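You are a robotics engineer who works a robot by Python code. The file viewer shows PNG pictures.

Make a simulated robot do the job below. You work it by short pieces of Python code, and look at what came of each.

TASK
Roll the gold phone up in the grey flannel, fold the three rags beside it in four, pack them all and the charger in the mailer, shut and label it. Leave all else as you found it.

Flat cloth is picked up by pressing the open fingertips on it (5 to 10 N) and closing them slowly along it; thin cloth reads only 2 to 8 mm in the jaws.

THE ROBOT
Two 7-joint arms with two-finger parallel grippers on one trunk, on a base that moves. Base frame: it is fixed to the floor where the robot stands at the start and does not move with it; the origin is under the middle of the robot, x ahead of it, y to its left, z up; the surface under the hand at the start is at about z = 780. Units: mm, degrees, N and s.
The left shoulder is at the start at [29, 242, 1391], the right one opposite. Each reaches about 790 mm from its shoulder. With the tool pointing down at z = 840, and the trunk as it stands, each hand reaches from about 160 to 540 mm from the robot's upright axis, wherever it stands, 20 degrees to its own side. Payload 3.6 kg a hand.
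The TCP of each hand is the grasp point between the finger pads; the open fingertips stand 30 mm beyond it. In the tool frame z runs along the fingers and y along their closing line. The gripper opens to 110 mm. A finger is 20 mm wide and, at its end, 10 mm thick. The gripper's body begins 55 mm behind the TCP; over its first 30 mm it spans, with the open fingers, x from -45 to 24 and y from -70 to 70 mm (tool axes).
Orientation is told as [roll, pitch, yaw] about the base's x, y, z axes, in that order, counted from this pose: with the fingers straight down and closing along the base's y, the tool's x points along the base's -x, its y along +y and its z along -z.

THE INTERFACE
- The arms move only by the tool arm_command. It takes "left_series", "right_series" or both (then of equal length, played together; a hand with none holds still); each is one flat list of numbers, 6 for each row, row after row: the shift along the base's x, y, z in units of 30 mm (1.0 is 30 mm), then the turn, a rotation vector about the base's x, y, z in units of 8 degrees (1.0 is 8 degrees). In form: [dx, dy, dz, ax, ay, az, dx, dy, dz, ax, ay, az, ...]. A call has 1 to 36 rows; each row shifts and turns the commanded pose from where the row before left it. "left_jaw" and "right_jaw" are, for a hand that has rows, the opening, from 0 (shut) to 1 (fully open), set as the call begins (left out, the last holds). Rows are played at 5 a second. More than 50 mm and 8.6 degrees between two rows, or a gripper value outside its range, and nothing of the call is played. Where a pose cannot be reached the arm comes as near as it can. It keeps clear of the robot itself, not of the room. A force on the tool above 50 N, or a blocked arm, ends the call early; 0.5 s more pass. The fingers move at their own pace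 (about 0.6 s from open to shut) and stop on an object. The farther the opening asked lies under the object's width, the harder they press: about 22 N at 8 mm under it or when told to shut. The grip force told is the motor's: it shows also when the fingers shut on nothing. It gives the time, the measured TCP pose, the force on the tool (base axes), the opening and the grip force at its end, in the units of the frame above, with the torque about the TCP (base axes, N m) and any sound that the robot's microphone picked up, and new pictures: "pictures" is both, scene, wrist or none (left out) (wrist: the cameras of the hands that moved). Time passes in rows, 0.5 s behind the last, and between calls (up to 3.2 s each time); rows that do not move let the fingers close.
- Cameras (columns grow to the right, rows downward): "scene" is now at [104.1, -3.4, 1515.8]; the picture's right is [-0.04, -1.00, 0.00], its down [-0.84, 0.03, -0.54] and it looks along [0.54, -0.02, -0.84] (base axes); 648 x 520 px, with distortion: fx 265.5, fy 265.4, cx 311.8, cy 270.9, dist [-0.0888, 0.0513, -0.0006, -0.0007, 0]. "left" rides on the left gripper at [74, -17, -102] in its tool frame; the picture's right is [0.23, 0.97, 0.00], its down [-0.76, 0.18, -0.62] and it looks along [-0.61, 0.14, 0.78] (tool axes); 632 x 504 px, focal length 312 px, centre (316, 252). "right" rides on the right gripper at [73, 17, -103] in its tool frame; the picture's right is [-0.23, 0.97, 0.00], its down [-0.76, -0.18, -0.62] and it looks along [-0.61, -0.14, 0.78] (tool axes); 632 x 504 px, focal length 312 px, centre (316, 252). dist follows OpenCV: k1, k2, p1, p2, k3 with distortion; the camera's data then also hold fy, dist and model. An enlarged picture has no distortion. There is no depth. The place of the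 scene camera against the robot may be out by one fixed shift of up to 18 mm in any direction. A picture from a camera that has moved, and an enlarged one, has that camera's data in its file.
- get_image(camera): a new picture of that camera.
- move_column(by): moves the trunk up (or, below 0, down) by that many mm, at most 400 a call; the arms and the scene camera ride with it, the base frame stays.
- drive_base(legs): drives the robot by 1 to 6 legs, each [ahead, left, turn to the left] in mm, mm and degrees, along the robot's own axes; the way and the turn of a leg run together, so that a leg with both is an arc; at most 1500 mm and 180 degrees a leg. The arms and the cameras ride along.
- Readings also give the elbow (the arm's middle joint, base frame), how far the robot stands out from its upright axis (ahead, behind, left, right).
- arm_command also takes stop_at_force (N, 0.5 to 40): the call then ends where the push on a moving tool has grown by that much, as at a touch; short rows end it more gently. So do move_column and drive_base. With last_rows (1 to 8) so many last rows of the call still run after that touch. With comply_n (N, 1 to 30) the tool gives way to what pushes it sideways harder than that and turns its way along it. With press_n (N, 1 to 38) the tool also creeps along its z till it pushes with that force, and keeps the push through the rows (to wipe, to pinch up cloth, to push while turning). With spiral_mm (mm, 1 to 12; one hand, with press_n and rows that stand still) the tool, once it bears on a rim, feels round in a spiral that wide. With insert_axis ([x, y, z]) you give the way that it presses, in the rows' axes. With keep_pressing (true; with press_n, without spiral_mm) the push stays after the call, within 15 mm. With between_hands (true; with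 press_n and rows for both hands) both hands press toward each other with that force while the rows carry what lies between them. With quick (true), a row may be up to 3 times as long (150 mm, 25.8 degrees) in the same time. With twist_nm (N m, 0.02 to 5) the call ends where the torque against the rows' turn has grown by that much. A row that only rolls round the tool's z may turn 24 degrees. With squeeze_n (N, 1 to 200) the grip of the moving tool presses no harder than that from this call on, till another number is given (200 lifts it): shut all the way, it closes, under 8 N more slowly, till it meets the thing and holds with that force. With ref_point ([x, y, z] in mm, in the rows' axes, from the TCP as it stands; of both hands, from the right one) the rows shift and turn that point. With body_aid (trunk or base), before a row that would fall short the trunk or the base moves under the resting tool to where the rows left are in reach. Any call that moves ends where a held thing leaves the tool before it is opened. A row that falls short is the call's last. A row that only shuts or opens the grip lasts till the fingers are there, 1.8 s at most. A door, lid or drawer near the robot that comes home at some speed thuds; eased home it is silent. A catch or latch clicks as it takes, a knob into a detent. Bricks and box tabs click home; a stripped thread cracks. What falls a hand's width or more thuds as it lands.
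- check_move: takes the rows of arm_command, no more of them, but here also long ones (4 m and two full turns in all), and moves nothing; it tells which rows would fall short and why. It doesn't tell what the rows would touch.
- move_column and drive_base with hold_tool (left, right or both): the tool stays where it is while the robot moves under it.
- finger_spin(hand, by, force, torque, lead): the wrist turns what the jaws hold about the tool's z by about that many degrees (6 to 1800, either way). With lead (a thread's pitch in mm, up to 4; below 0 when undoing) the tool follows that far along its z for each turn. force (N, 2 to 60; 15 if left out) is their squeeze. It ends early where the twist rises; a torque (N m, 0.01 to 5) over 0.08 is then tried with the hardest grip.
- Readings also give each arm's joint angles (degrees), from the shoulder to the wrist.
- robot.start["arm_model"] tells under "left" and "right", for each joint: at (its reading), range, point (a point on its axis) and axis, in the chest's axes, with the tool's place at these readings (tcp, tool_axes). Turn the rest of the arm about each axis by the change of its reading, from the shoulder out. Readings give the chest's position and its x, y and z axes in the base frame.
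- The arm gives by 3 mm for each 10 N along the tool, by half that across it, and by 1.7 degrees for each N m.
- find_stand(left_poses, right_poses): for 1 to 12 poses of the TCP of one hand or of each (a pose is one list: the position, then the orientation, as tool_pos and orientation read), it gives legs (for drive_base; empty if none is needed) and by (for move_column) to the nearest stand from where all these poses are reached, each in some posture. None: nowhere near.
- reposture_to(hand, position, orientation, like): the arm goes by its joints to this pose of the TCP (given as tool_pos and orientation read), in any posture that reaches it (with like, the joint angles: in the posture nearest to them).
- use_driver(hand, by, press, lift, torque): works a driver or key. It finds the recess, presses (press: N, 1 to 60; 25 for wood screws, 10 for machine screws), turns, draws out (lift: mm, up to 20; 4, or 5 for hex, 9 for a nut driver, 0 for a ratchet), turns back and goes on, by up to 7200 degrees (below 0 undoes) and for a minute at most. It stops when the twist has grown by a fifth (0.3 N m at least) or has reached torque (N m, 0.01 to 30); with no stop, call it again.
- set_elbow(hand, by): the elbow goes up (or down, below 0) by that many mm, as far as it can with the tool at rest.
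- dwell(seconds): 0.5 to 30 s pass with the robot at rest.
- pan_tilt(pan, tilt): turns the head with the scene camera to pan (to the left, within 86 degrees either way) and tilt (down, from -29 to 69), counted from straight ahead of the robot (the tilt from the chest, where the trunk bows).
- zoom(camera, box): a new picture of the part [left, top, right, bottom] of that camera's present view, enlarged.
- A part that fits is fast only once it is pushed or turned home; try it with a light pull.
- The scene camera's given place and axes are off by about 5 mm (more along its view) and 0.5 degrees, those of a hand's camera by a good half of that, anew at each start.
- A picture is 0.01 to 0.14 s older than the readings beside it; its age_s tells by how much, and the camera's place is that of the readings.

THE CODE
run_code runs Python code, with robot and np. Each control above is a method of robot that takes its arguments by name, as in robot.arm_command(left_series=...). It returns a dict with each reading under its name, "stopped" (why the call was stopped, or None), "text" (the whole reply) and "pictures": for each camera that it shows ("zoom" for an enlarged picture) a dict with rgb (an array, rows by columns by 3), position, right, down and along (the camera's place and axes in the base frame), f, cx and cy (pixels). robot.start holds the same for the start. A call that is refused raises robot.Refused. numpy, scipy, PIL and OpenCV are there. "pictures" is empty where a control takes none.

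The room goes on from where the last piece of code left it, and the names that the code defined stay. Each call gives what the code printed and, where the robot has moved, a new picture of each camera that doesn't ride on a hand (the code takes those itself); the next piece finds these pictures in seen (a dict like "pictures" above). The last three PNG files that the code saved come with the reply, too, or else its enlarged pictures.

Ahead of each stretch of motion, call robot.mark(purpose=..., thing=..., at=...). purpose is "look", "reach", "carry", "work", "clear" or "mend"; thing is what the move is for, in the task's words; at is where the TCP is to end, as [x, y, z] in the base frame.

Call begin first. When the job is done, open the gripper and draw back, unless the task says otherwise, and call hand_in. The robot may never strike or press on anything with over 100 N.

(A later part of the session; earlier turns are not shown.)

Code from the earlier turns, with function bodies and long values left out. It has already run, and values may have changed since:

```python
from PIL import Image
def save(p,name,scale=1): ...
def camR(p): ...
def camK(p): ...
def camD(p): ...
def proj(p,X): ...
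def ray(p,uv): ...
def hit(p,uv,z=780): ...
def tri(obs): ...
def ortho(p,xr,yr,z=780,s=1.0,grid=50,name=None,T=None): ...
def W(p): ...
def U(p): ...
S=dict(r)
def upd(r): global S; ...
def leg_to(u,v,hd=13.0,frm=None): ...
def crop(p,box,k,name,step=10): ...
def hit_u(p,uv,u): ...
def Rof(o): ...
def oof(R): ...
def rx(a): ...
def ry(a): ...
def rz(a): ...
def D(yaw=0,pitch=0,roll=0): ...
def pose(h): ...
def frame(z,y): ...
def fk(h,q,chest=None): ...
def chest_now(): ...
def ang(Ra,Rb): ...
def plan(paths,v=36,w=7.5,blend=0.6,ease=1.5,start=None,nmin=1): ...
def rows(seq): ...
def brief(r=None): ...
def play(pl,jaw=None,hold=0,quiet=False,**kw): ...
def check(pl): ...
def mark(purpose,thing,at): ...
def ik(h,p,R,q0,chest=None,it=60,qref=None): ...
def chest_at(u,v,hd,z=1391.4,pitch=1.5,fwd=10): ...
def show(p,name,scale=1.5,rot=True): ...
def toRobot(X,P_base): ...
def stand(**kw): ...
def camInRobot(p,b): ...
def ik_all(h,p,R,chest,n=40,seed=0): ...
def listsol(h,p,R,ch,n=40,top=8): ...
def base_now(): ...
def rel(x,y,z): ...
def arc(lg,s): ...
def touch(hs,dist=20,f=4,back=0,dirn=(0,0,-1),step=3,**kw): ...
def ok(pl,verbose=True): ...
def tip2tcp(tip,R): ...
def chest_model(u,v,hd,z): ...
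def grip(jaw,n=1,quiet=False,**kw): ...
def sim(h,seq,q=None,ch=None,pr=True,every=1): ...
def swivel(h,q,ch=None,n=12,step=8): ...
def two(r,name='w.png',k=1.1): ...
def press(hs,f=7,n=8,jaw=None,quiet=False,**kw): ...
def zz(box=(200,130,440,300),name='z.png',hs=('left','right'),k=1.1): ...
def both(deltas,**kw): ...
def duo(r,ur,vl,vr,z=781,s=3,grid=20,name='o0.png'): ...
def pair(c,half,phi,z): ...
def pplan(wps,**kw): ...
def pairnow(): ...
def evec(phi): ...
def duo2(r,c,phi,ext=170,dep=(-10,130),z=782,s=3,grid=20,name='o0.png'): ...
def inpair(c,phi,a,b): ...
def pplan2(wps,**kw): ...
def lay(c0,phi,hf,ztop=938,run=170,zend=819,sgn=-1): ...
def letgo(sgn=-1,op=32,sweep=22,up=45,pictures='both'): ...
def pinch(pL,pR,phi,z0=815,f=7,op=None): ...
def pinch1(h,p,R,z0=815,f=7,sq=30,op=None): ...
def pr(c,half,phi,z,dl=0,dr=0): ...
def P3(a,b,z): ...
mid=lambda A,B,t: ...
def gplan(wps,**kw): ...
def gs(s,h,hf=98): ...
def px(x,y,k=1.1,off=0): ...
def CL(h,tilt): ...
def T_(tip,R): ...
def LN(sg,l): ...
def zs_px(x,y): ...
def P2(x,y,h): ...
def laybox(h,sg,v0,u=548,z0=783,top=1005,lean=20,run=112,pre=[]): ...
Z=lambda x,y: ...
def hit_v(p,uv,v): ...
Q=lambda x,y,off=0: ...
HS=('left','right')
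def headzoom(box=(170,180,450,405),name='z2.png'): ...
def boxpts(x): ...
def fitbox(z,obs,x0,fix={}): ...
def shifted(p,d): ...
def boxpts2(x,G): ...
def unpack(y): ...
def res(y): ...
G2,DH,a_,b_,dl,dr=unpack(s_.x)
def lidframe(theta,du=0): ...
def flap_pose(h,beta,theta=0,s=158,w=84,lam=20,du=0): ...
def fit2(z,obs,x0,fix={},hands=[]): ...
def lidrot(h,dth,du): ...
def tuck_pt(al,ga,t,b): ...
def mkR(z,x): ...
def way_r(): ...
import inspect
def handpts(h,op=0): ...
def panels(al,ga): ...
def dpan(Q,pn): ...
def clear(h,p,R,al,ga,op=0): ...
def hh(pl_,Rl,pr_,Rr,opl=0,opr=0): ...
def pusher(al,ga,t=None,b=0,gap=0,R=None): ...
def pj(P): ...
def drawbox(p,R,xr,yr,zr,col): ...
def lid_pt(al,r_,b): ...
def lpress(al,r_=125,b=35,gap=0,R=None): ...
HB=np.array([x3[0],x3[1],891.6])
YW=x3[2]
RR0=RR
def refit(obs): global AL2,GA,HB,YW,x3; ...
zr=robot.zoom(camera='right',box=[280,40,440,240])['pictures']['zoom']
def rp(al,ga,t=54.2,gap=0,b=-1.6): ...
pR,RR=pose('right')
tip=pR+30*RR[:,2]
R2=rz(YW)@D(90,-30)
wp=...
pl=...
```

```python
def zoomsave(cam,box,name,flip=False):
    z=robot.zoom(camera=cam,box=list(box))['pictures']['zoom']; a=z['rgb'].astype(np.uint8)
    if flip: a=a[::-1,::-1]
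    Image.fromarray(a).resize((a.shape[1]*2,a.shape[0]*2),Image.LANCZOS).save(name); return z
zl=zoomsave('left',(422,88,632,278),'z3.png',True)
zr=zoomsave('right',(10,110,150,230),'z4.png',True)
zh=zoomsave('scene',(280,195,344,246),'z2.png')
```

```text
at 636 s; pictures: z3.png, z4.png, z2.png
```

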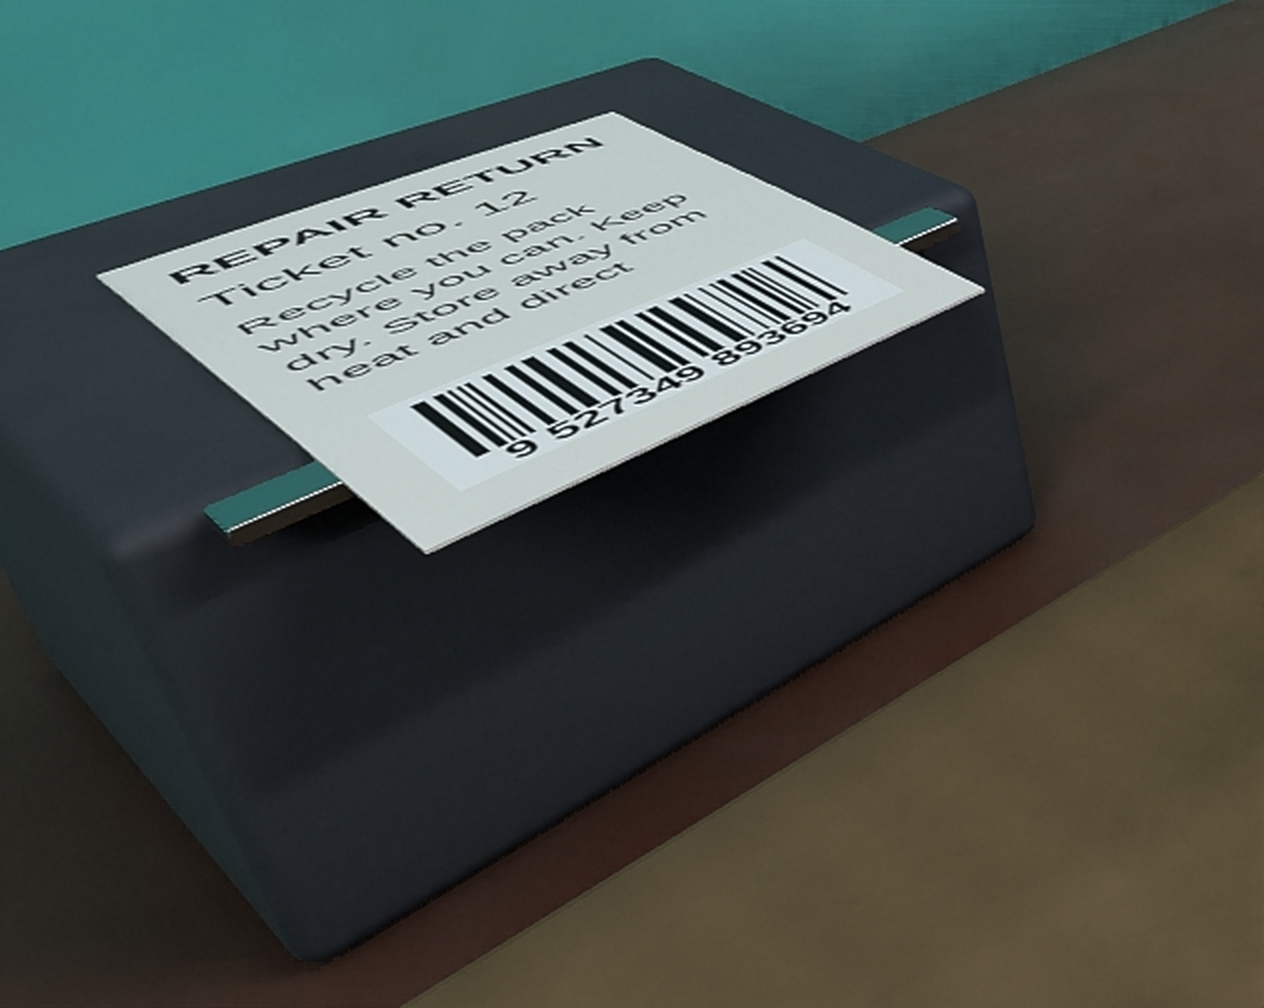

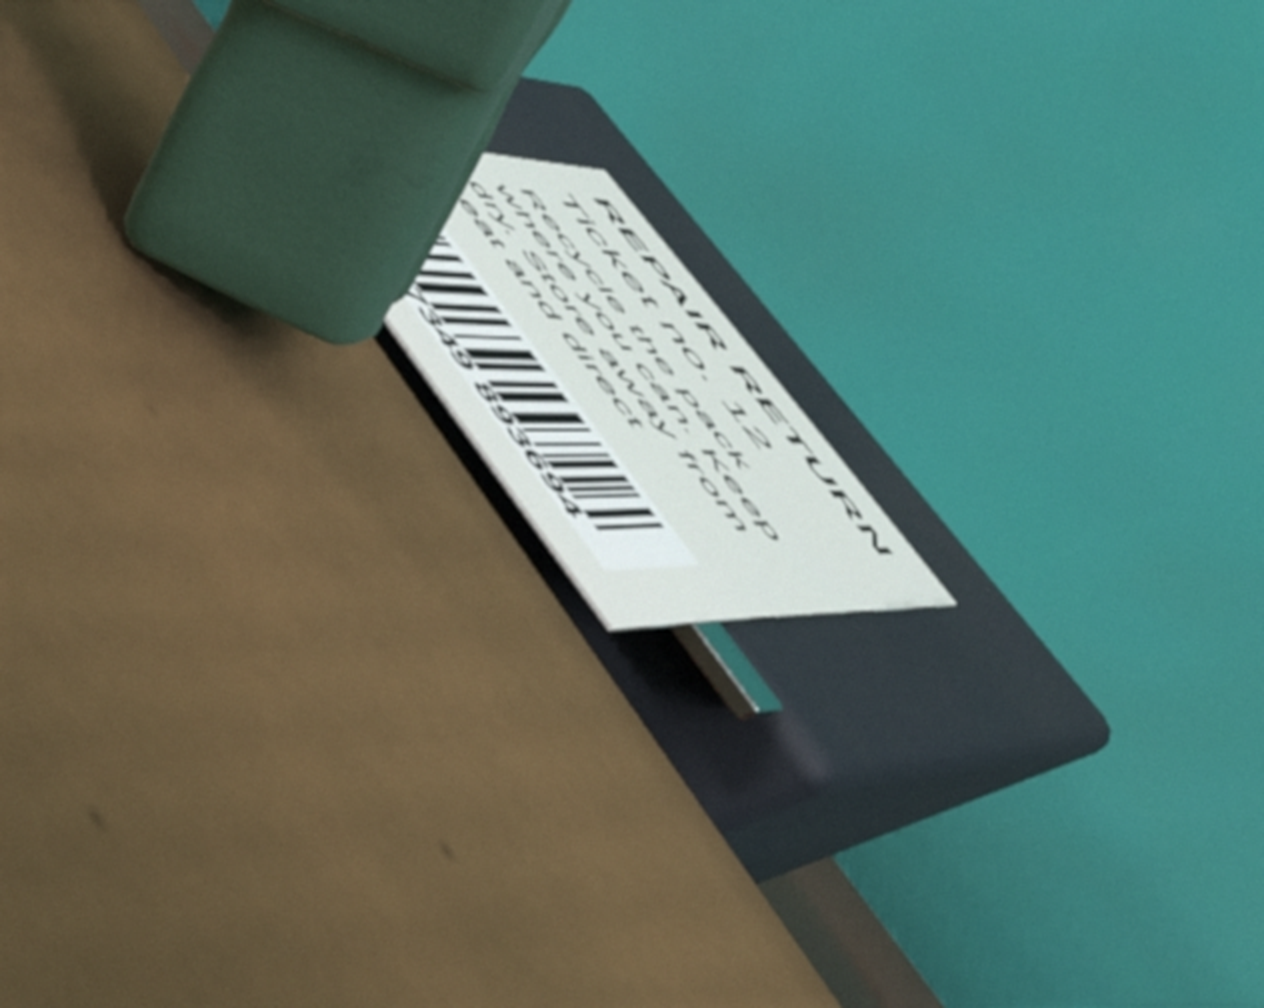

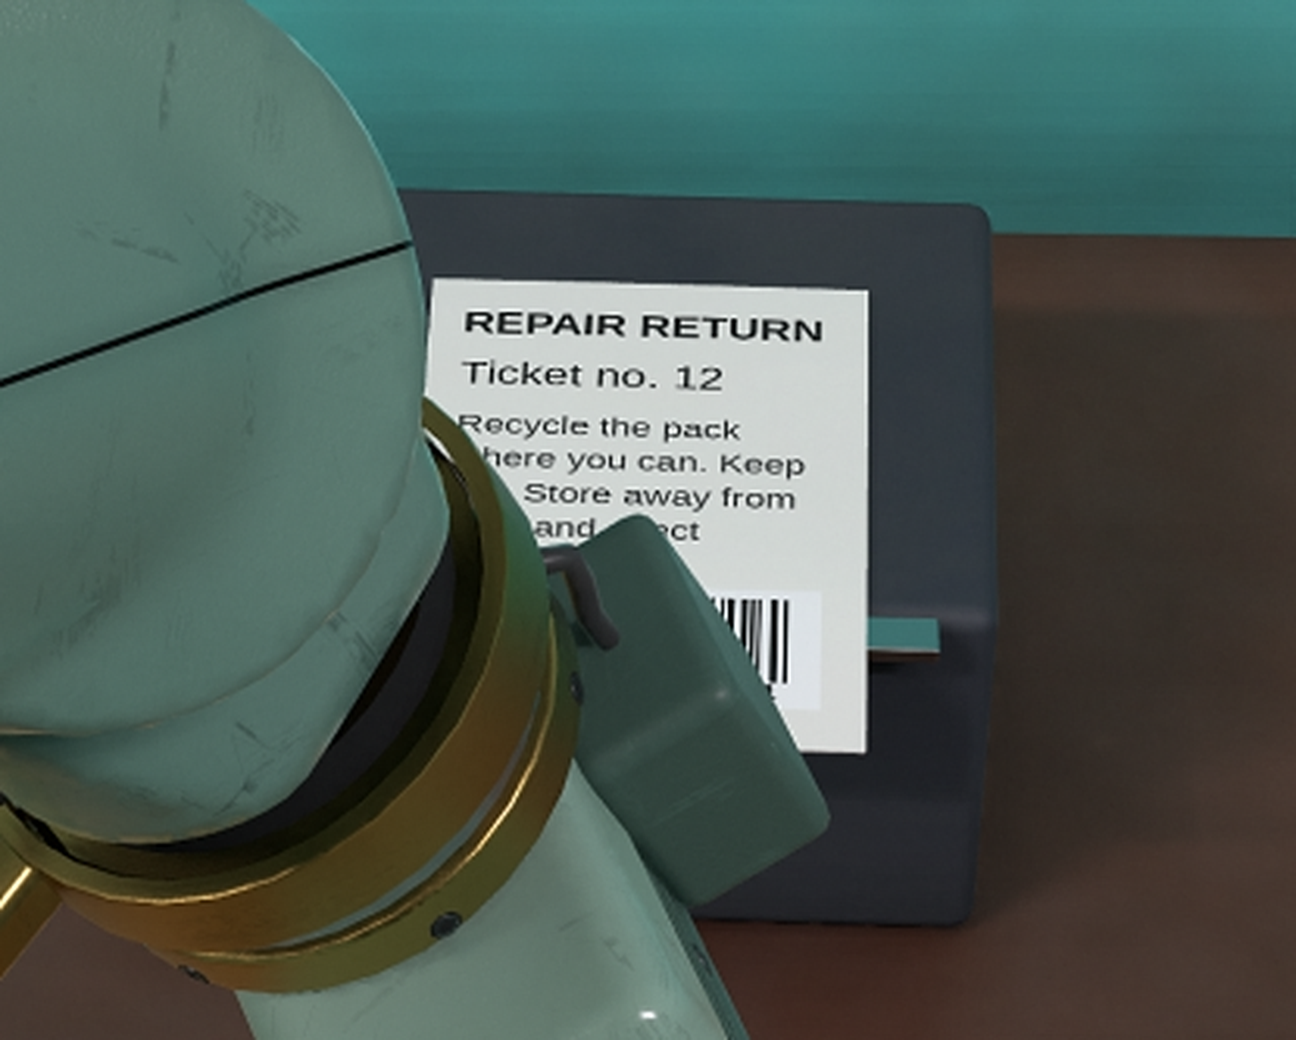

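```python
fl=lambda x,y:(631-(x-0.5)/2,503-(y-0.5)/2)
hh_=shifted(zh,DH); hf=lambda x,y:((x-.5)/2,(y-.5)/2)
O={'farL':[(zl,fl(97,274)),(zr,fl(606,169)),(hh_,hf(433,279))],
   'farR':[(zl,fl(613,111)),(zr,fl(957,604)),(hh_,hf(868,291))],
   'nearR':[(zl,fl(986,290)),(zr,fl(610,630)),(hh_,hf(866,752))],
   'barR':[(zl,fl(956,216)),(zr,fl(760,712)),(hh_,hf(939,652))]}
for k,o in O.items():
    X,e=tri(o); X2,e2=tri(o[:2]); X3,e3=tri([o[0],o[2]]); print(k,U(X),e,'| hands only',U(X2),e2,'| left+head',U(X3),e3)
for z in (848,851,854):
    C=U(hit(zl,[fl(97,274),fl(613,111),fl(986,290),fl(427,553),fl(956,216),fl(229,532)],z)) if False else np.array([U(c) for c in hit(zl,np.array([fl(97,274),fl(613,111),fl(986,290),fl(427,553),fl(956,216),fl(229,532)]),z)])
    print(z,C[:,:2].round(1).tolist(),[round(float(np.linalg.norm(C[i]-C[(i+1)%4])),1) for i in range(4)])
print([U(c) for c in hit(zl,np.array([fl(1035,527),fl(315,965)]),781)])
```

```text
farL [ 915.7 -294.5  854.9] [2.6, 1.4, 2.1] | hands only [ 925.4 -293.9  852.8] [0.3, 0.3] | left+head [ 911.4 -293.6  857.2] [2.1, 2.1]
farR [ 913.1 -371.9  854.6] [2.7, 1.5, 2.2] | hands only [ 921.  -373.   853.1] [0.8, 0.8] | left+head [ 909.4 -370.3  856.8] [2.1, 2.1]
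nearR [ 796.8 -368.8  852.7] [1.2, 0.7, 1.2] | hands only [ 799.1 -369.4  852.3] [0.4, 0.4] | left+head [ 795.3 -368.   853.9] [1.1, 1.1]
barR [ 821.2 -381.5  853.1] [2.0, 0.9, 1.8] | hands only [ 825.1 -382.3  852.4] [0.7, 0.7] | left+head [ 819.1 -380.3  854.7] [1.7, 1.7]
848 [[938.8, -296.2], [936.6, -379.2], [807.0, -374.2], [808.9, -292.7], [834.7, -388.1], [835.6, -280.6]] [83.1, 129.7, 81.5, 130.0]
851 [[930.9, -294.9], [928.7, -376.1], [802.0, -371.2], [803.8, -291.5], [829.1, -384.8], [829.9, -279.6]] [81.3, 126.8, 79.7, 127.1]
854 [[923.0, -293.6], [920.8, -373.0], [797.0, -368.1], [798.8, -290.3], [823.5, -381.4], [824.3, -278.7]] [79.4, 123.9, 77.9, 124.3]
[array([ 830.2, -388.3,  781. ]), array([ 832.8, -269.4,  781. ])]
at 636 s; pictures: none, as the robot has not moved
```

```python
def LB(az,tilt,spin=0): # left hand, fingers az deg to the right of ahead, tilt below level
    R=rz(-az)@CL('left',90-tilt); return R@rz(spin)
R=LB(78,7); print(R.round(2))
print(S['stands out'],S['trunk travel left (down, up)'])
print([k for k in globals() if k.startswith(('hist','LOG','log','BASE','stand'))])
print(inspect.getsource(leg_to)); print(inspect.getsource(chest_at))
q0=[60,30,-100,60,30,-60,60]
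for az in (60,70,80):
  for (u,v,hd,z) in [(100,-335,0,1100),(130,-335,0,1150),(130,-335,0,1100),(160,-335,0,1150),(160,-335,0,1200),(100,-300,-15,1150),(60,-300,-20,1100)]:
    ch=chest_model(u,v,hd,z); p,R=T_([812,-314,853],LB(az,7))
    best=None
    for q0 in ([60,30,-100,60,30,-60,60],[60,20,-110,50,90,-60,0],[50,30,-110,60,0,-90,140],[70,10,-60,50,0,-70,90]):
        q,e,a,P=ik('left',p,R,q0,ch,it=120)
        if best is None or e<best[1]-0.5: best=(q,e,a,P)
    q,e,a,P=best; print(az,(u,v,hd,z),q.round(),round(e),'sh',P[1].round(),'el',P[3].round(),'wr',P[5].round())
```

```text
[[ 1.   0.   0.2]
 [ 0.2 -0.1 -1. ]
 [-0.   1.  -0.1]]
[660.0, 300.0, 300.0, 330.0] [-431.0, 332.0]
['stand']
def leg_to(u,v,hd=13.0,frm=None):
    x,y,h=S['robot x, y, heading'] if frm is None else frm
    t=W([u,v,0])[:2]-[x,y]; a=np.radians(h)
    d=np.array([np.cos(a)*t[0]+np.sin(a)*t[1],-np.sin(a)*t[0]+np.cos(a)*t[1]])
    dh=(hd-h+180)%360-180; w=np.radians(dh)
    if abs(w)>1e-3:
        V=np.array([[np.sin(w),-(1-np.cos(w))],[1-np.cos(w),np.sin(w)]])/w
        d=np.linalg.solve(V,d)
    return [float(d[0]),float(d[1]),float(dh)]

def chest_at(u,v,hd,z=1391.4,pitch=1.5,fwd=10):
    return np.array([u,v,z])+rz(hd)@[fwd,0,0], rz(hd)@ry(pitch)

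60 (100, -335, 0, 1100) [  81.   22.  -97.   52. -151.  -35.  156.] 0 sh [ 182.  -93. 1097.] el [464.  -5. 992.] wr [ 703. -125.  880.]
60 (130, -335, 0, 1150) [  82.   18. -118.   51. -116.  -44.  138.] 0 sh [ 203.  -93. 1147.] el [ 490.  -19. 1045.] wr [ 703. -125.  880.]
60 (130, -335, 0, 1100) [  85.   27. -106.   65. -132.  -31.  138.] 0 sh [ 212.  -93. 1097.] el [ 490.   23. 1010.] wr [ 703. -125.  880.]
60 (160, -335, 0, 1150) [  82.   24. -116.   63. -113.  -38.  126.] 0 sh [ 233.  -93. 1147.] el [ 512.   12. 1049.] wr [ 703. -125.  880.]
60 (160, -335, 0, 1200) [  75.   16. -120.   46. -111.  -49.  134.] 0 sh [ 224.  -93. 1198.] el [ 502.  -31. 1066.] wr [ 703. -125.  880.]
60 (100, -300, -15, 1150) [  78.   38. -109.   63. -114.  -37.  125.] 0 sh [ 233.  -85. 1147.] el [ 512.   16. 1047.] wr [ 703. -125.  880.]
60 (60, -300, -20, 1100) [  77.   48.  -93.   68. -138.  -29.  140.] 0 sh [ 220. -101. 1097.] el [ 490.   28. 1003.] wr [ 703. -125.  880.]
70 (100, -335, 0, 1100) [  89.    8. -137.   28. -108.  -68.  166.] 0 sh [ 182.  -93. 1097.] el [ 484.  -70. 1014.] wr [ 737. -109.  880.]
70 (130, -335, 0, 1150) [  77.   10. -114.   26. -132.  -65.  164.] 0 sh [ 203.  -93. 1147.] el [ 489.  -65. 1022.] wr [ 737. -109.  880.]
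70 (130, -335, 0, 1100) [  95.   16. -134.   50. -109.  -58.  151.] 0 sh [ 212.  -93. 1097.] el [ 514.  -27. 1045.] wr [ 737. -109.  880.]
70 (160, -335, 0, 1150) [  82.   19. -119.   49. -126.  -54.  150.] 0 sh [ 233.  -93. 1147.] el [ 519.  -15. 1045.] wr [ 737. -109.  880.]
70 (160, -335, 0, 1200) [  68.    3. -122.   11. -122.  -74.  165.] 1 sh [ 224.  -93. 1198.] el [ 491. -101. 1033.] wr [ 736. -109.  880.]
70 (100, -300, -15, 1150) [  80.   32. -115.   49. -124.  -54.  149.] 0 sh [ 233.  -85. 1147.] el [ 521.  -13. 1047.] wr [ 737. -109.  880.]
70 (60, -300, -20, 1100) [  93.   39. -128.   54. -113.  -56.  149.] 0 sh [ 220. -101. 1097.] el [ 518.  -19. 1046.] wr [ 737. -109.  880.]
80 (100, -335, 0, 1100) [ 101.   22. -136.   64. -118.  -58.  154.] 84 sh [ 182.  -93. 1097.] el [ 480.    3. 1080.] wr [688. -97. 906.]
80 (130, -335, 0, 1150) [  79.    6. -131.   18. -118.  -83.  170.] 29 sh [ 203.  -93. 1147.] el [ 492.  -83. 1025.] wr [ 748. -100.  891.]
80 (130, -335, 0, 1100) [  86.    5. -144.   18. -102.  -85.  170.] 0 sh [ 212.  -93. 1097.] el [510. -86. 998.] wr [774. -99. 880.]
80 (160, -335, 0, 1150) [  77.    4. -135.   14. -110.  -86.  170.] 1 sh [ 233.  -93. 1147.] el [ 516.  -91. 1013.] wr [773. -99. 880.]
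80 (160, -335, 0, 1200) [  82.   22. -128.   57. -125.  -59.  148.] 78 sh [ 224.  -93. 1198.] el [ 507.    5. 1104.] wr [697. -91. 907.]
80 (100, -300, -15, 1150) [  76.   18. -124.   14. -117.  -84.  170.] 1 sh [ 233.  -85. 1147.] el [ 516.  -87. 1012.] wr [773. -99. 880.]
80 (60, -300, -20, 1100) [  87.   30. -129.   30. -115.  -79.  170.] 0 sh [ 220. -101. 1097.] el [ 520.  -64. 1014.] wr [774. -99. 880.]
at 636 s; pictures: none, as the robot has not moved
```

```python
def chain(h,steps,q=None):
    q=S[h+'_joint angles'] if q is None else q; cur=pose(h); ch0=None
    for name,wp,ch in steps:
        pl=plan({h:wp},start={h:cur})[h]
        for p_,R_ in pl[1:]: q,e,a,P=ik(h,p_,R_,q,ch)
        cur=pl[-1]; print(' ',h[0],name,cur[0].round(),q.round(),round(e),'el',P[3].round(),'wr',P[5].round())
    return q
for (bu,bv,cz) in ((160,-280,1150),(150,-240,1150)):
    print(bu,bv,cz); sh=np.array([bu-25.6,bv+335.4,0])
    c1=chest_model(25.6,-335.4,0,cz); c2=chest_model(bu,bv,0,cz)
    L1=T_(np.array([775,-200,945])-sh,LB(66,32)); R1=T_(np.array([590,-450,960])-sh,D(90,0,10))
    q=chain('left',[('lift',[T_([655,-335,935],pose('left')[1]),L1],None),('col',[L1],c1)])
    def chain2(h,q,cur,steps,ch):
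        for name,wp in steps:
            pl=plan({h:wp},start={h:cur})[h]
            for p_,R_ in pl[1:]: q,e,a,P=ik(h,p_,R_,q,ch)
            cur=pl[-1]; print(' ',h[0],name,cur[0].round(),q.round(),round(e),'el',P[3].round(),'wr',P[5].round())
    chain2('left',q,(L1[0]+sh,L1[1]),[('pre',[T_([787,-255,853],LB(70,7))]),('in',[T_([809,-316,853],LB(70,7))]),('up',[T_([790,-316,990],LB(70,7))]),('over',[T_([520,-270,990],LB(70,12))]),('down',[T_([520,-270,905],LB(70,12))]),('out',[T_([500,-200,930],LB(70,20))])],c2)
    q=chain('right',[('lift',[R1],None),('col',[R1],c1)])
    chain2('right',q,(R1[0]+sh,R1[1]),[('far',[T_([612,-300,893],D(90,0,10))]),('near',[T_([505,-270,893],D(90,0,10))])],c2)
```

```text
160 -280 1150
  l lift [ 630. -232.  961.] [  56.   24.  -66.   54.  128.  -47. -151.] 0 el [ 307.   14. 1148.] wr [ 565.  -85. 1062.]
  l col [ 630. -232.  961.] [  78.   42.  -75.   88.  118.  -45. -116.] 0 el [ 337.   94. 1067.] wr [ 565.  -85. 1062.]
  l pre [ 777. -227.  857.] [  51.   21.  -48.   60.  144.  -52. -170.] 0 el [448.  53. 938.] wr [712. -50. 880.]
  l in [ 799. -288.  857.] [  54.    8.  -43.   48.  136.  -53. -170.] 0 el [470. -12. 943.] wr [ 734. -111.  880.]
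  l up [ 780. -288.  994.] [  63.   23.  -55.   78.  125.  -38. -141.] 0 el [484.  61. 987.] wr [ 715. -111. 1017.]
  l over [ 510. -242.  996.] [ 42.  55. -59. 142.  50. -29. -67.] 16 el [356. 204. 990.] wr [ 454.  -66. 1030.]
  l down [ 510. -242.  911.] [ 35.  54. -66. 133.  42. -15. -81.] 0 el [334. 199. 969.] wr [446. -68. 951.]
  l out [ 490. -174.  940.] [ 48.  73. -73. 142.  57. -14. -84.] 13 el [ 312.  253. 1062.] wr [ 435.   -2. 1001.]
  r lift [ 456. -511.  990.] [  89.   43. -110.  104.  105.  -70.  -10.] 0 el [ 309. -767. 1288.] wr [ 456. -544. 1177.]
  r col [ 456. -511.  990.] [ 116.   49. -105.  118.  129.  -88.    2.] 0 el [ 316. -795. 1206.] wr [ 456. -544. 1177.]
  r far [ 612. -305.  923.] [ 106.   21. -105.  102.  118.  -78.   11.] 0 el [ 533. -608. 1177.] wr [ 612. -338. 1110.]
  r near [ 505. -275.  923.] [ 110.   16. -108.  121.  110.  -74.   34.] 0 el [ 537. -582. 1197.] wr [ 505. -308. 1110.]
150 -240 1150
  l lift [ 640. -272.  961.] [  57.   18.  -66.   48.  126.  -46. -151.] 0 el [ 319.  -20. 1149.] wr [ 575. -125. 1062.]
  l col [ 640. -272.  961.] [  81.   36.  -78.   84.  114.  -43. -112.] 0 el [ 357.   66. 1069.] wr [ 575. -125. 1062.]
  l pre [ 777. -227.  857.] [  53.   14.  -47.   55.  140.  -51. -170.] 0 el [451.  59. 939.] wr [712. -50. 880.]
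  l in [ 799. -288.  857.] [  55.   -3.  -29.   37.  123.  -59. -170.] 0 el [467. -27. 952.] wr [ 734. -111.  880.]
  l up [ 780. -288.  994.] [  58.   10.  -41.   71.  109.  -48. -134.] 0 el [473.  38. 962.] wr [ 715. -111. 1017.]
  l over [ 510. -242.  996.] [ 31.  36. -45. 140.  60. -48. -76.] 0 el [340. 170. 910.] wr [ 446.  -68. 1036.]
  l down [ 510. -242.  911.] [ 23.  39. -51. 130.  58. -31. -96.] 0 el [304. 180. 902.] wr [446. -68. 951.]
  l out [ 490. -174.  940.] [ 24.  55. -45. 142.  66. -37. -87.] 2 el [294. 247. 965.] wr [ 430.   -5. 1004.]
  r lift [ 466. -551.  990.] [  90.   48. -111.  102.  108.  -69.  -18.] 0 el [ 294. -785. 1293.] wr [ 466. -584. 1177.]
  r col [ 466. -551.  990.] [ 117.   55. -107.  116.  130.  -90.   -5.] 0 el [ 294. -816. 1203.] wr [ 466. -584. 1177.]
  r far [ 612. -305.  923.] [ 107.   27. -107.  104.  119.  -78.    6.] 0 el [ 511. -601. 1179.] wr [ 612. -338. 1110.]
  r near [ 505. -275.  923.] [ 111.   24. -109.  124.  110.  -73.   29.] 0 el [ 515. -584. 1198.] wr [ 505. -308. 1110.]
at 636 s; pictures: none, as the robot has not moved
```

```python
def LB(az,tilt,spin=0): return rz(90-az)@D(0,0,-(90-tilt))@rz(spin)
print(LB(75,7).round(2))
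HB0=HB.copy(); YW0=YW
HB=np.array([625,-338,891.6]); YW=0
for (bu,bv,cz) in ((160,-300,1150),(140,-300,1150),(160,-335,1180)):
    print(bu,bv,cz); sh=np.array([bu-25.6,bv+335.4,0])
    c1=chest_model(25.6,-335.4,0,cz); c2=chest_model(bu,bv,0,cz)
    L1=T_(np.array([775,-200,945])-sh,LB(66,32)); R1=T_(np.array([590,-450,960])-sh,D(90,0,10))
    q=chain('left',[('lift',[T_([610,-325,935],pose('left')[1]),L1],None),('col',[L1],c1)])
    chain2('left',q,(L1[0]+sh,L1[1]),[('pre',[T_([792,-255,853],LB(74,7))]),('in',[T_([809,-316,853],LB(74,7))]),('up',[T_([790,-316,990],LB(74,7))]),('over',[T_([480,-260,990],LB(74,12))]),('down',[T_([480,-260,905],LB(74,12))]),('out',[T_([465,-190,930],LB(74,20))])],c2)
print(clear('left',*T_([809,-316,853],LB(74,7)),0,90,12))
HB=HB0; YW=YW0
```

```text
[[-1.  -0.   0.3]
 [-0.3  0.1 -1. ]
 [ 0.  -1.  -0.1]]
160 -300 1150
  l lift [ 630. -212.  961.] [ 66.  28. -90.  53. 156. -40.  14.] 0 el [ 322.   32. 1185.] wr [ 565.  -65. 1062.]
  l col [ 630. -212.  961.] [  99.   44. -106.   87.  146.  -31.   41.] 0 el [ 342.  103. 1139.] wr [ 565.  -65. 1062.]
  l pre [ 784. -226.  857.] [ 58.  23. -59.  51. 162. -59.   4.] 0 el [469.  40. 966.] wr [732. -45. 880.]
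  l in [ 801. -287.  857.] [ 62.  12. -60.  41. 161. -58.   2.] 0 el [490. -16. 972.] wr [ 749. -106.  880.]
  l up [ 782. -287.  994.] [ 72.  28. -69.  74. 152. -39.  21.] 0 el [ 496.   64. 1028.] wr [ 730. -106. 1017.]
  l over [ 472. -232.  996.] [  98.   68. -122.  142.  130.   14.   17.] 60 el [ 375.  221. 1130.] wr [ 450.  -37. 1022.]
  l down [ 472. -232.  911.] [  68.   64. -107.  138.  101.   12.   31.] 0 el [ 366.  211. 1057.] wr [421. -53. 951.]
  l out [ 457. -163.  940.] [ 56.  84. -86. 142. 122.  -8.  25.] 29 el [ 280.  249. 1106.] wr [419.  20. 996.]
140 -300 1150
  l lift [ 650. -212.  961.] [ 66.  23. -87.  43. 158. -46.  13.] 0 el [ 331.    5. 1183.] wr [ 585.  -65. 1062.]
  l col [ 650. -212.  961.] [  97.   41. -102.   81.  148.  -35.   40.] 0 el [ 351.   92. 1131.] wr [ 585.  -65. 1062.]
  l pre [ 784. -226.  857.] [ 61.  18. -57.  40. 162. -66.   4.] 0 el [464.  13. 973.] wr [732. -45. 880.]
  l in [ 801. -287.  857.] [ 67.   4. -55.  21. 162. -69.   0.] 0 el [487. -62. 994.] wr [ 749. -106.  880.]
  l up [ 782. -287.  994.] [ 72.  24. -65.  66. 151. -45.  22.] 0 el [ 483.   45. 1025.] wr [ 730. -106. 1017.]
  l over [ 472. -232.  996.] [  99.   65. -121.  142.  124.   13.   26.] 28 el [ 366.  215. 1133.] wr [ 435.  -46. 1029.]
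  l down [ 472. -232.  911.] [  68.   63. -105.  135.   93.    9.   43.] 0 el [ 353.  207. 1057.] wr [421. -53. 951.]
  l out [ 457. -163.  940.] [ 114.   76. -145.  142.   43.    8.  101.] 2 el [ 309.  240. 1148.] wr [ 409.   10. 1005.]
160 -335 1180
  l lift [ 630. -177.  961.] [ 65.  31. -89.  52. 159. -44.  12.] 0 el [ 315.   46. 1187.] wr [ 565.  -30. 1062.]
  l col [ 630. -177.  961.] [  91.   47. -100.   83.  150.  -36.   34.] 0 el [ 326.  113. 1143.] wr [ 565.  -30. 1062.]
  l pre [ 784. -226.  857.] [ 56.  19. -52.  37. 162. -73.   3.] 0 el [466. -13. 990.] wr [732. -45. 880.]
  l in [ 801. -287.  857.] [ 62.   7. -52.  22. 162. -73.  -1.] 0 el [ 490.  -77. 1007.] wr [ 749. -106.  880.]
  l up [ 782. -287.  994.] [ 65.  28. -61.  69. 151. -48.  20.] 0 el [ 476.   32. 1032.] wr [ 730. -106. 1017.]
  l over [ 472. -232.  996.] [ 49.  76. -77. 142. 124.  -5.  23.] 15 el [ 302.  202. 1104.] wr [ 427.  -48. 1031.]
  l down [ 472. -232.  911.] [ 18.  66. -56. 132. 134. -14.   2.] 0 el [ 271.  181. 1032.] wr [421. -53. 951.]
  l out [ 457. -163.  940.] [  7.  85. -41. 138. 153. -18.  -7.] 0 el [ 249.  216. 1130.] wr [ 408.    9. 1005.]
fing 151 lid | body 50 sL
at 636 s; pictures: none, as the robot has not moved
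```

```python
cen=HB+rz(YW)@[-112,0,0]; newc=np.array([626-112,-338,cen[2]]); Q=rz(-YW)
paths={}
for h in HS:
    p,R=pose(h); paths[h]=[(newc+Q@(p-cen),Q@R)]; print(h,paths[h][0][0].round(1))
pl=plan(paths,v=9)
if ok(pl):
    mark('carry','mailer',paths['left'][0][0])
    r=play(pl,press_n=8,insert_axis=[0,0,-1],pictures='wrist'); two(r,k=1.3); zs=headzoom((200,200,430,400))
```

```text
left [ 592.1 -316.2  926.5]
right [ 414.6 -337.4  919.1]
t=637.7 stop=None base=[  25.7 -335.4],-0.2 chest=[  46.9 -331.8 1318.4]
 l: p=[ 594.6 -315.9  925.2] o=[  7.1 -26.3 -68. ] F=[ 3.  -1.3  8.3] T=[-0.05, -0.03, 0.0] open=0.0 g=15.5 q=[81, 9, -117, 61, 102, -37, -3] el=[ 370.  -66. 1240.]
 r: p=[ 417.  -338.5  918.7] o=[-30.1  -0.2  89.8] F=[ 3.3 -0.4  6.1] T=[-0.04, -0.08, -0.02] open=0.0 g=17.1 q=[75, 9, -116, 103, 61, -92, 51] el=[ 359. -598. 1206.]
 left joints allow a turn about the tool's z of: [170.0, -190.0] | right joints allow a turn about the tool's z of: [180.0, -240.0] | stops so far: 2, the hardest at 51 N
at 638 s; pictures: scene, w.png, z2.png
```

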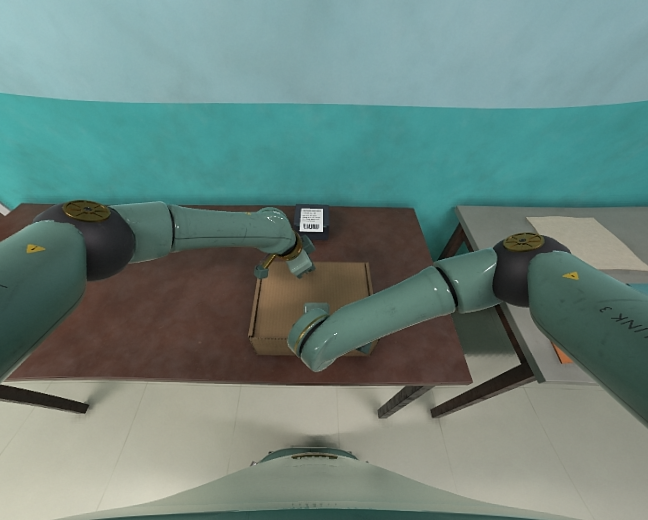

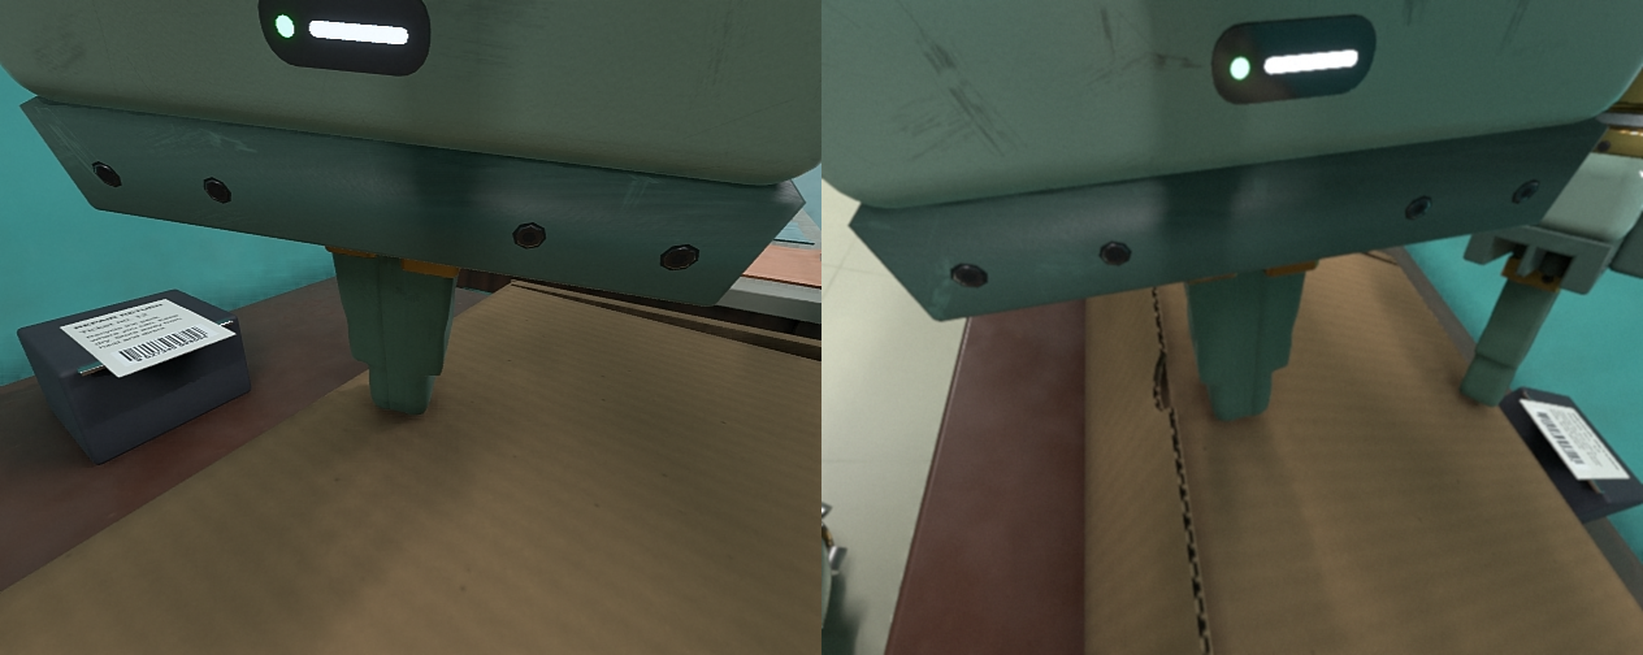

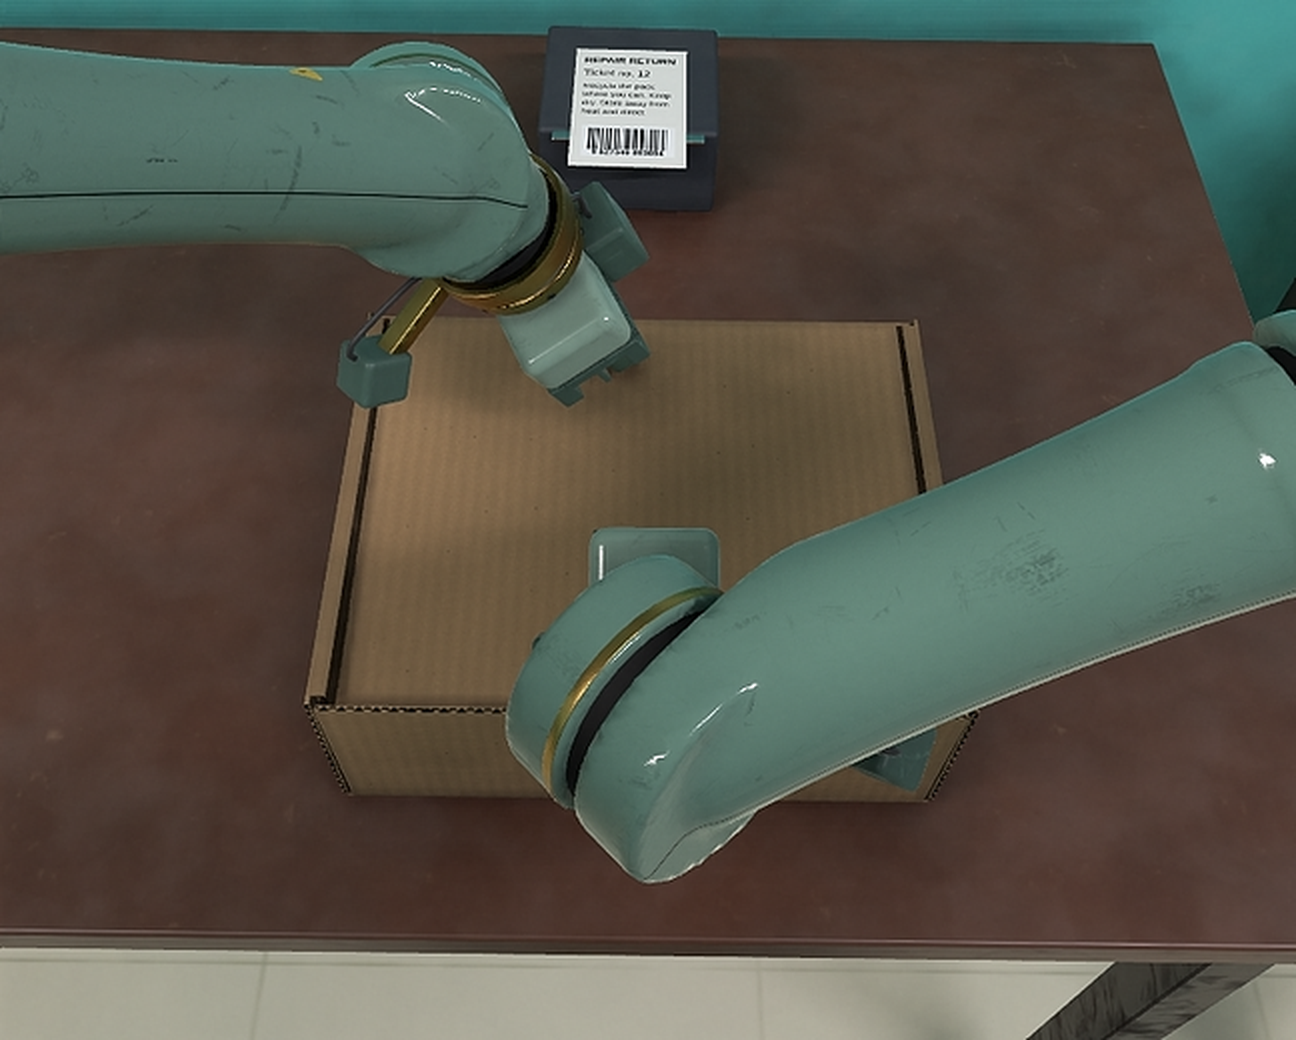

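```python
HB=np.array([628.,-338.5,891.6]); YW=-0.2
bu,bv,cz=160,-300,1150; sh=np.array([bu-25.6,bv+335.4,0])
L1=T_(np.array([772,-205,945])-sh,LB(66,32)); R1=T_(np.array([590,-455,965])-sh,D(90,0,10))
pL,RL=pose('left'); pR,RR=pose('right')
pl=plan({'left':[(pL+[2,6,34],RL),L1],'right':[(pR+[2,-4,34],RR),R1]},v=[16,32],blend=0.5)
print([clear('left',p_,R_,0,90,16) for p_,R_ in pl['left'][1::2]])
if ok(pl):
    mark('reach','label',L1[0])
    r=play(pl,jaw={'left':20},pictures='wrist'); two(r,k=1.3); zs=headzoom((200,200,430,400))
```

```text
['fing 6 lid | body 69 lid', 'fing 32 lid | body 95 lid', 'fing 36 lid | body 96 sL', 'fing 34 lid | body 83 sL', 'fing 33 lid | body 70 sL', 'fing 33 lid | body 62 sL', 'fing 34 lid | body 58 sL', 'fing 36 lid | body 55 sL', 'fing 38 lid | body 54 sL']
t=642.2 stop=None base=[  25.7 -335.4],-0.2 chest=[  47.5 -331.8 1317.7]
 l: p=[ 625.3 -217.9  957.1] o=[-58.1   0.3  23.7] F=[ 0.5 -0.   0.1] T=[0.01, 0.03, -0.04] open=20.0 g=0.2 q=[59, 28, -76, 56, 139, -43, 23] el=[ 310.   32. 1161.]
 r: p=[ 454.9 -495.4  992.8] o=[  0.2 -10.4  90.3] F=[ 0.   0.1 -0.2] T=[-0.02, 0.01, 0.01] open=0.0 g=17.5 q=[87, 42, -107, 104, 105, -72, -8] el=[ 314. -762. 1281.]
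 left joints allow a turn about the tool's z of: [210.0, -160.0] | right joints allow a turn about the tool's z of: [190.0, -170.0] | stops so far: 2, the hardest at 51 N
at 642 s; pictures: scene, w.png, z2.png
```

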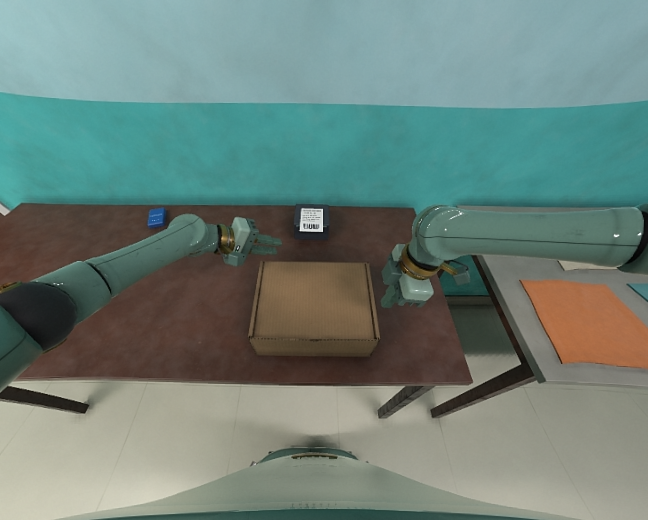

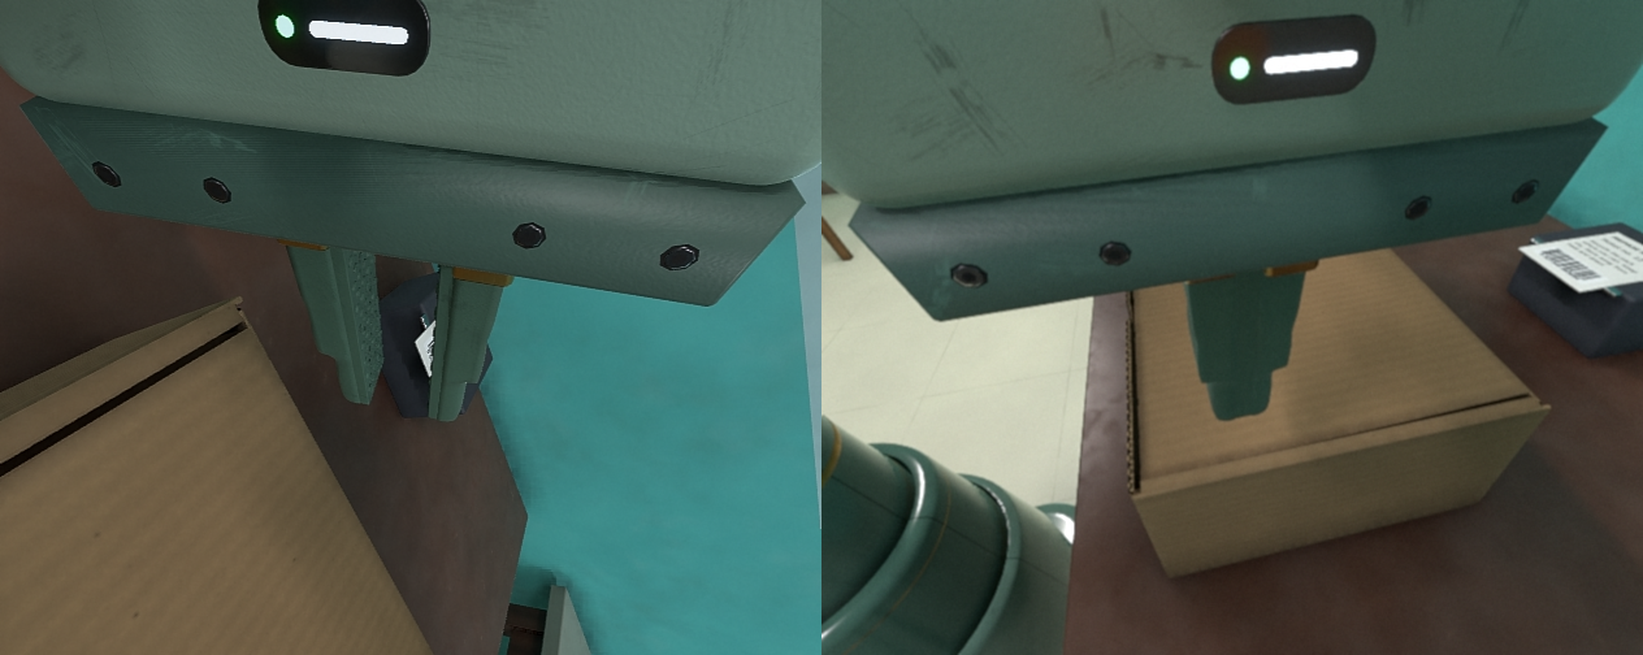

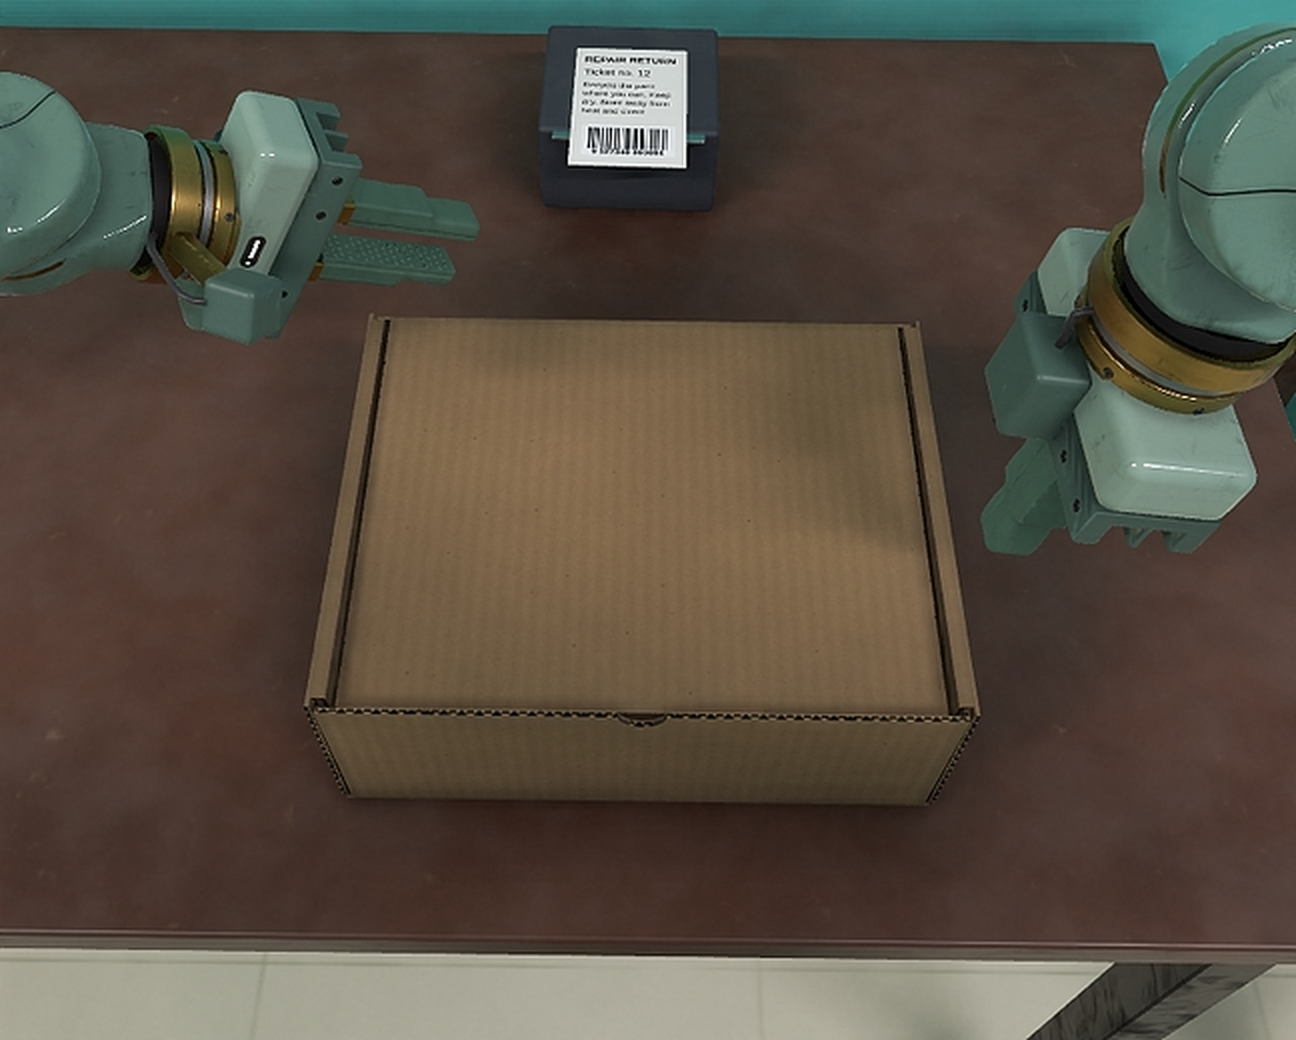

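```python
mark('reach','label',L1[0]+sh)
r=upd(robot.move_column(by=cz-S['chest position'][2],hold_tool='both')); brief(r)
```

```text
t=645.4 stop=None base=[  25.6 -335.4],-0.2 chest=[  92.9 -331.3 1151.4]
 l: p=[ 625.5 -217.7  957.2] o=[-58.4   0.4  23.9] F=[ 0.4 -0.2  0.1] T=[0.03, 0.0, -0.01] open=20.0 g=0.0 q=[88, 46, -89, 92, 125, -36, 58] el=[ 342.  117. 1099.]
 r: p=[ 455.  -495.   992.8] o=[  0.2 -10.   90.2] F=[ 0.2 -0.   0.1] T=[0.01, 0.02, 0.02] open=0.0 g=16.8 q=[116, 49, -102, 121, 129, -90, 6] el=[ 332. -790. 1203.]
 stops so far: 2, the hardest at 51 N
at 645 s; pictures: scene
```

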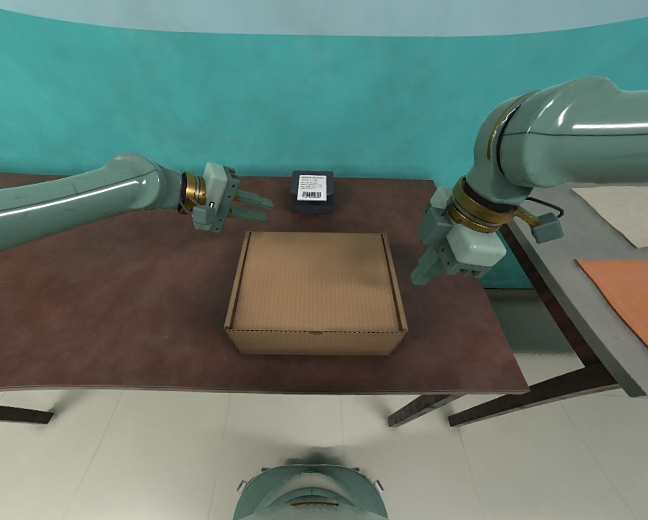

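```python
for du in (70,85,100,115,130):
    s_=np.array([du,35,0.])
    wp=[T_(np.array([789,-258,853])-s_,LB(70,7)),T_(np.array([810,-316,853])-s_,LB(70,7))]
    pl=plan({'left':wp}); q=sim('left',pl['left'],pr=False); print(du,ok(pl),q.round())
```

```text
left hand would fall short: row 7, 8 (row 7: the arm is stretched; short by 21.0 mm and 0.0 degrees; the last pose is in reach with the trunk moved by -100.0 mm; with body_aid the robot looks for a place from which the rows are in reach)
70 False [ 71.  -2. -49.   9. 160. -71.  -3.]
85 True [ 71.  -1. -51.  11. 161. -69.  -3.]
100 True [ 64.   8. -54.  34. 156. -57.   1.]
115 True [ 61.  12. -56.  44. 153. -52.   3.]
130 True [ 58.  15. -56.  52. 151. -48.   4.]
at 645 s; pictures: scene
```

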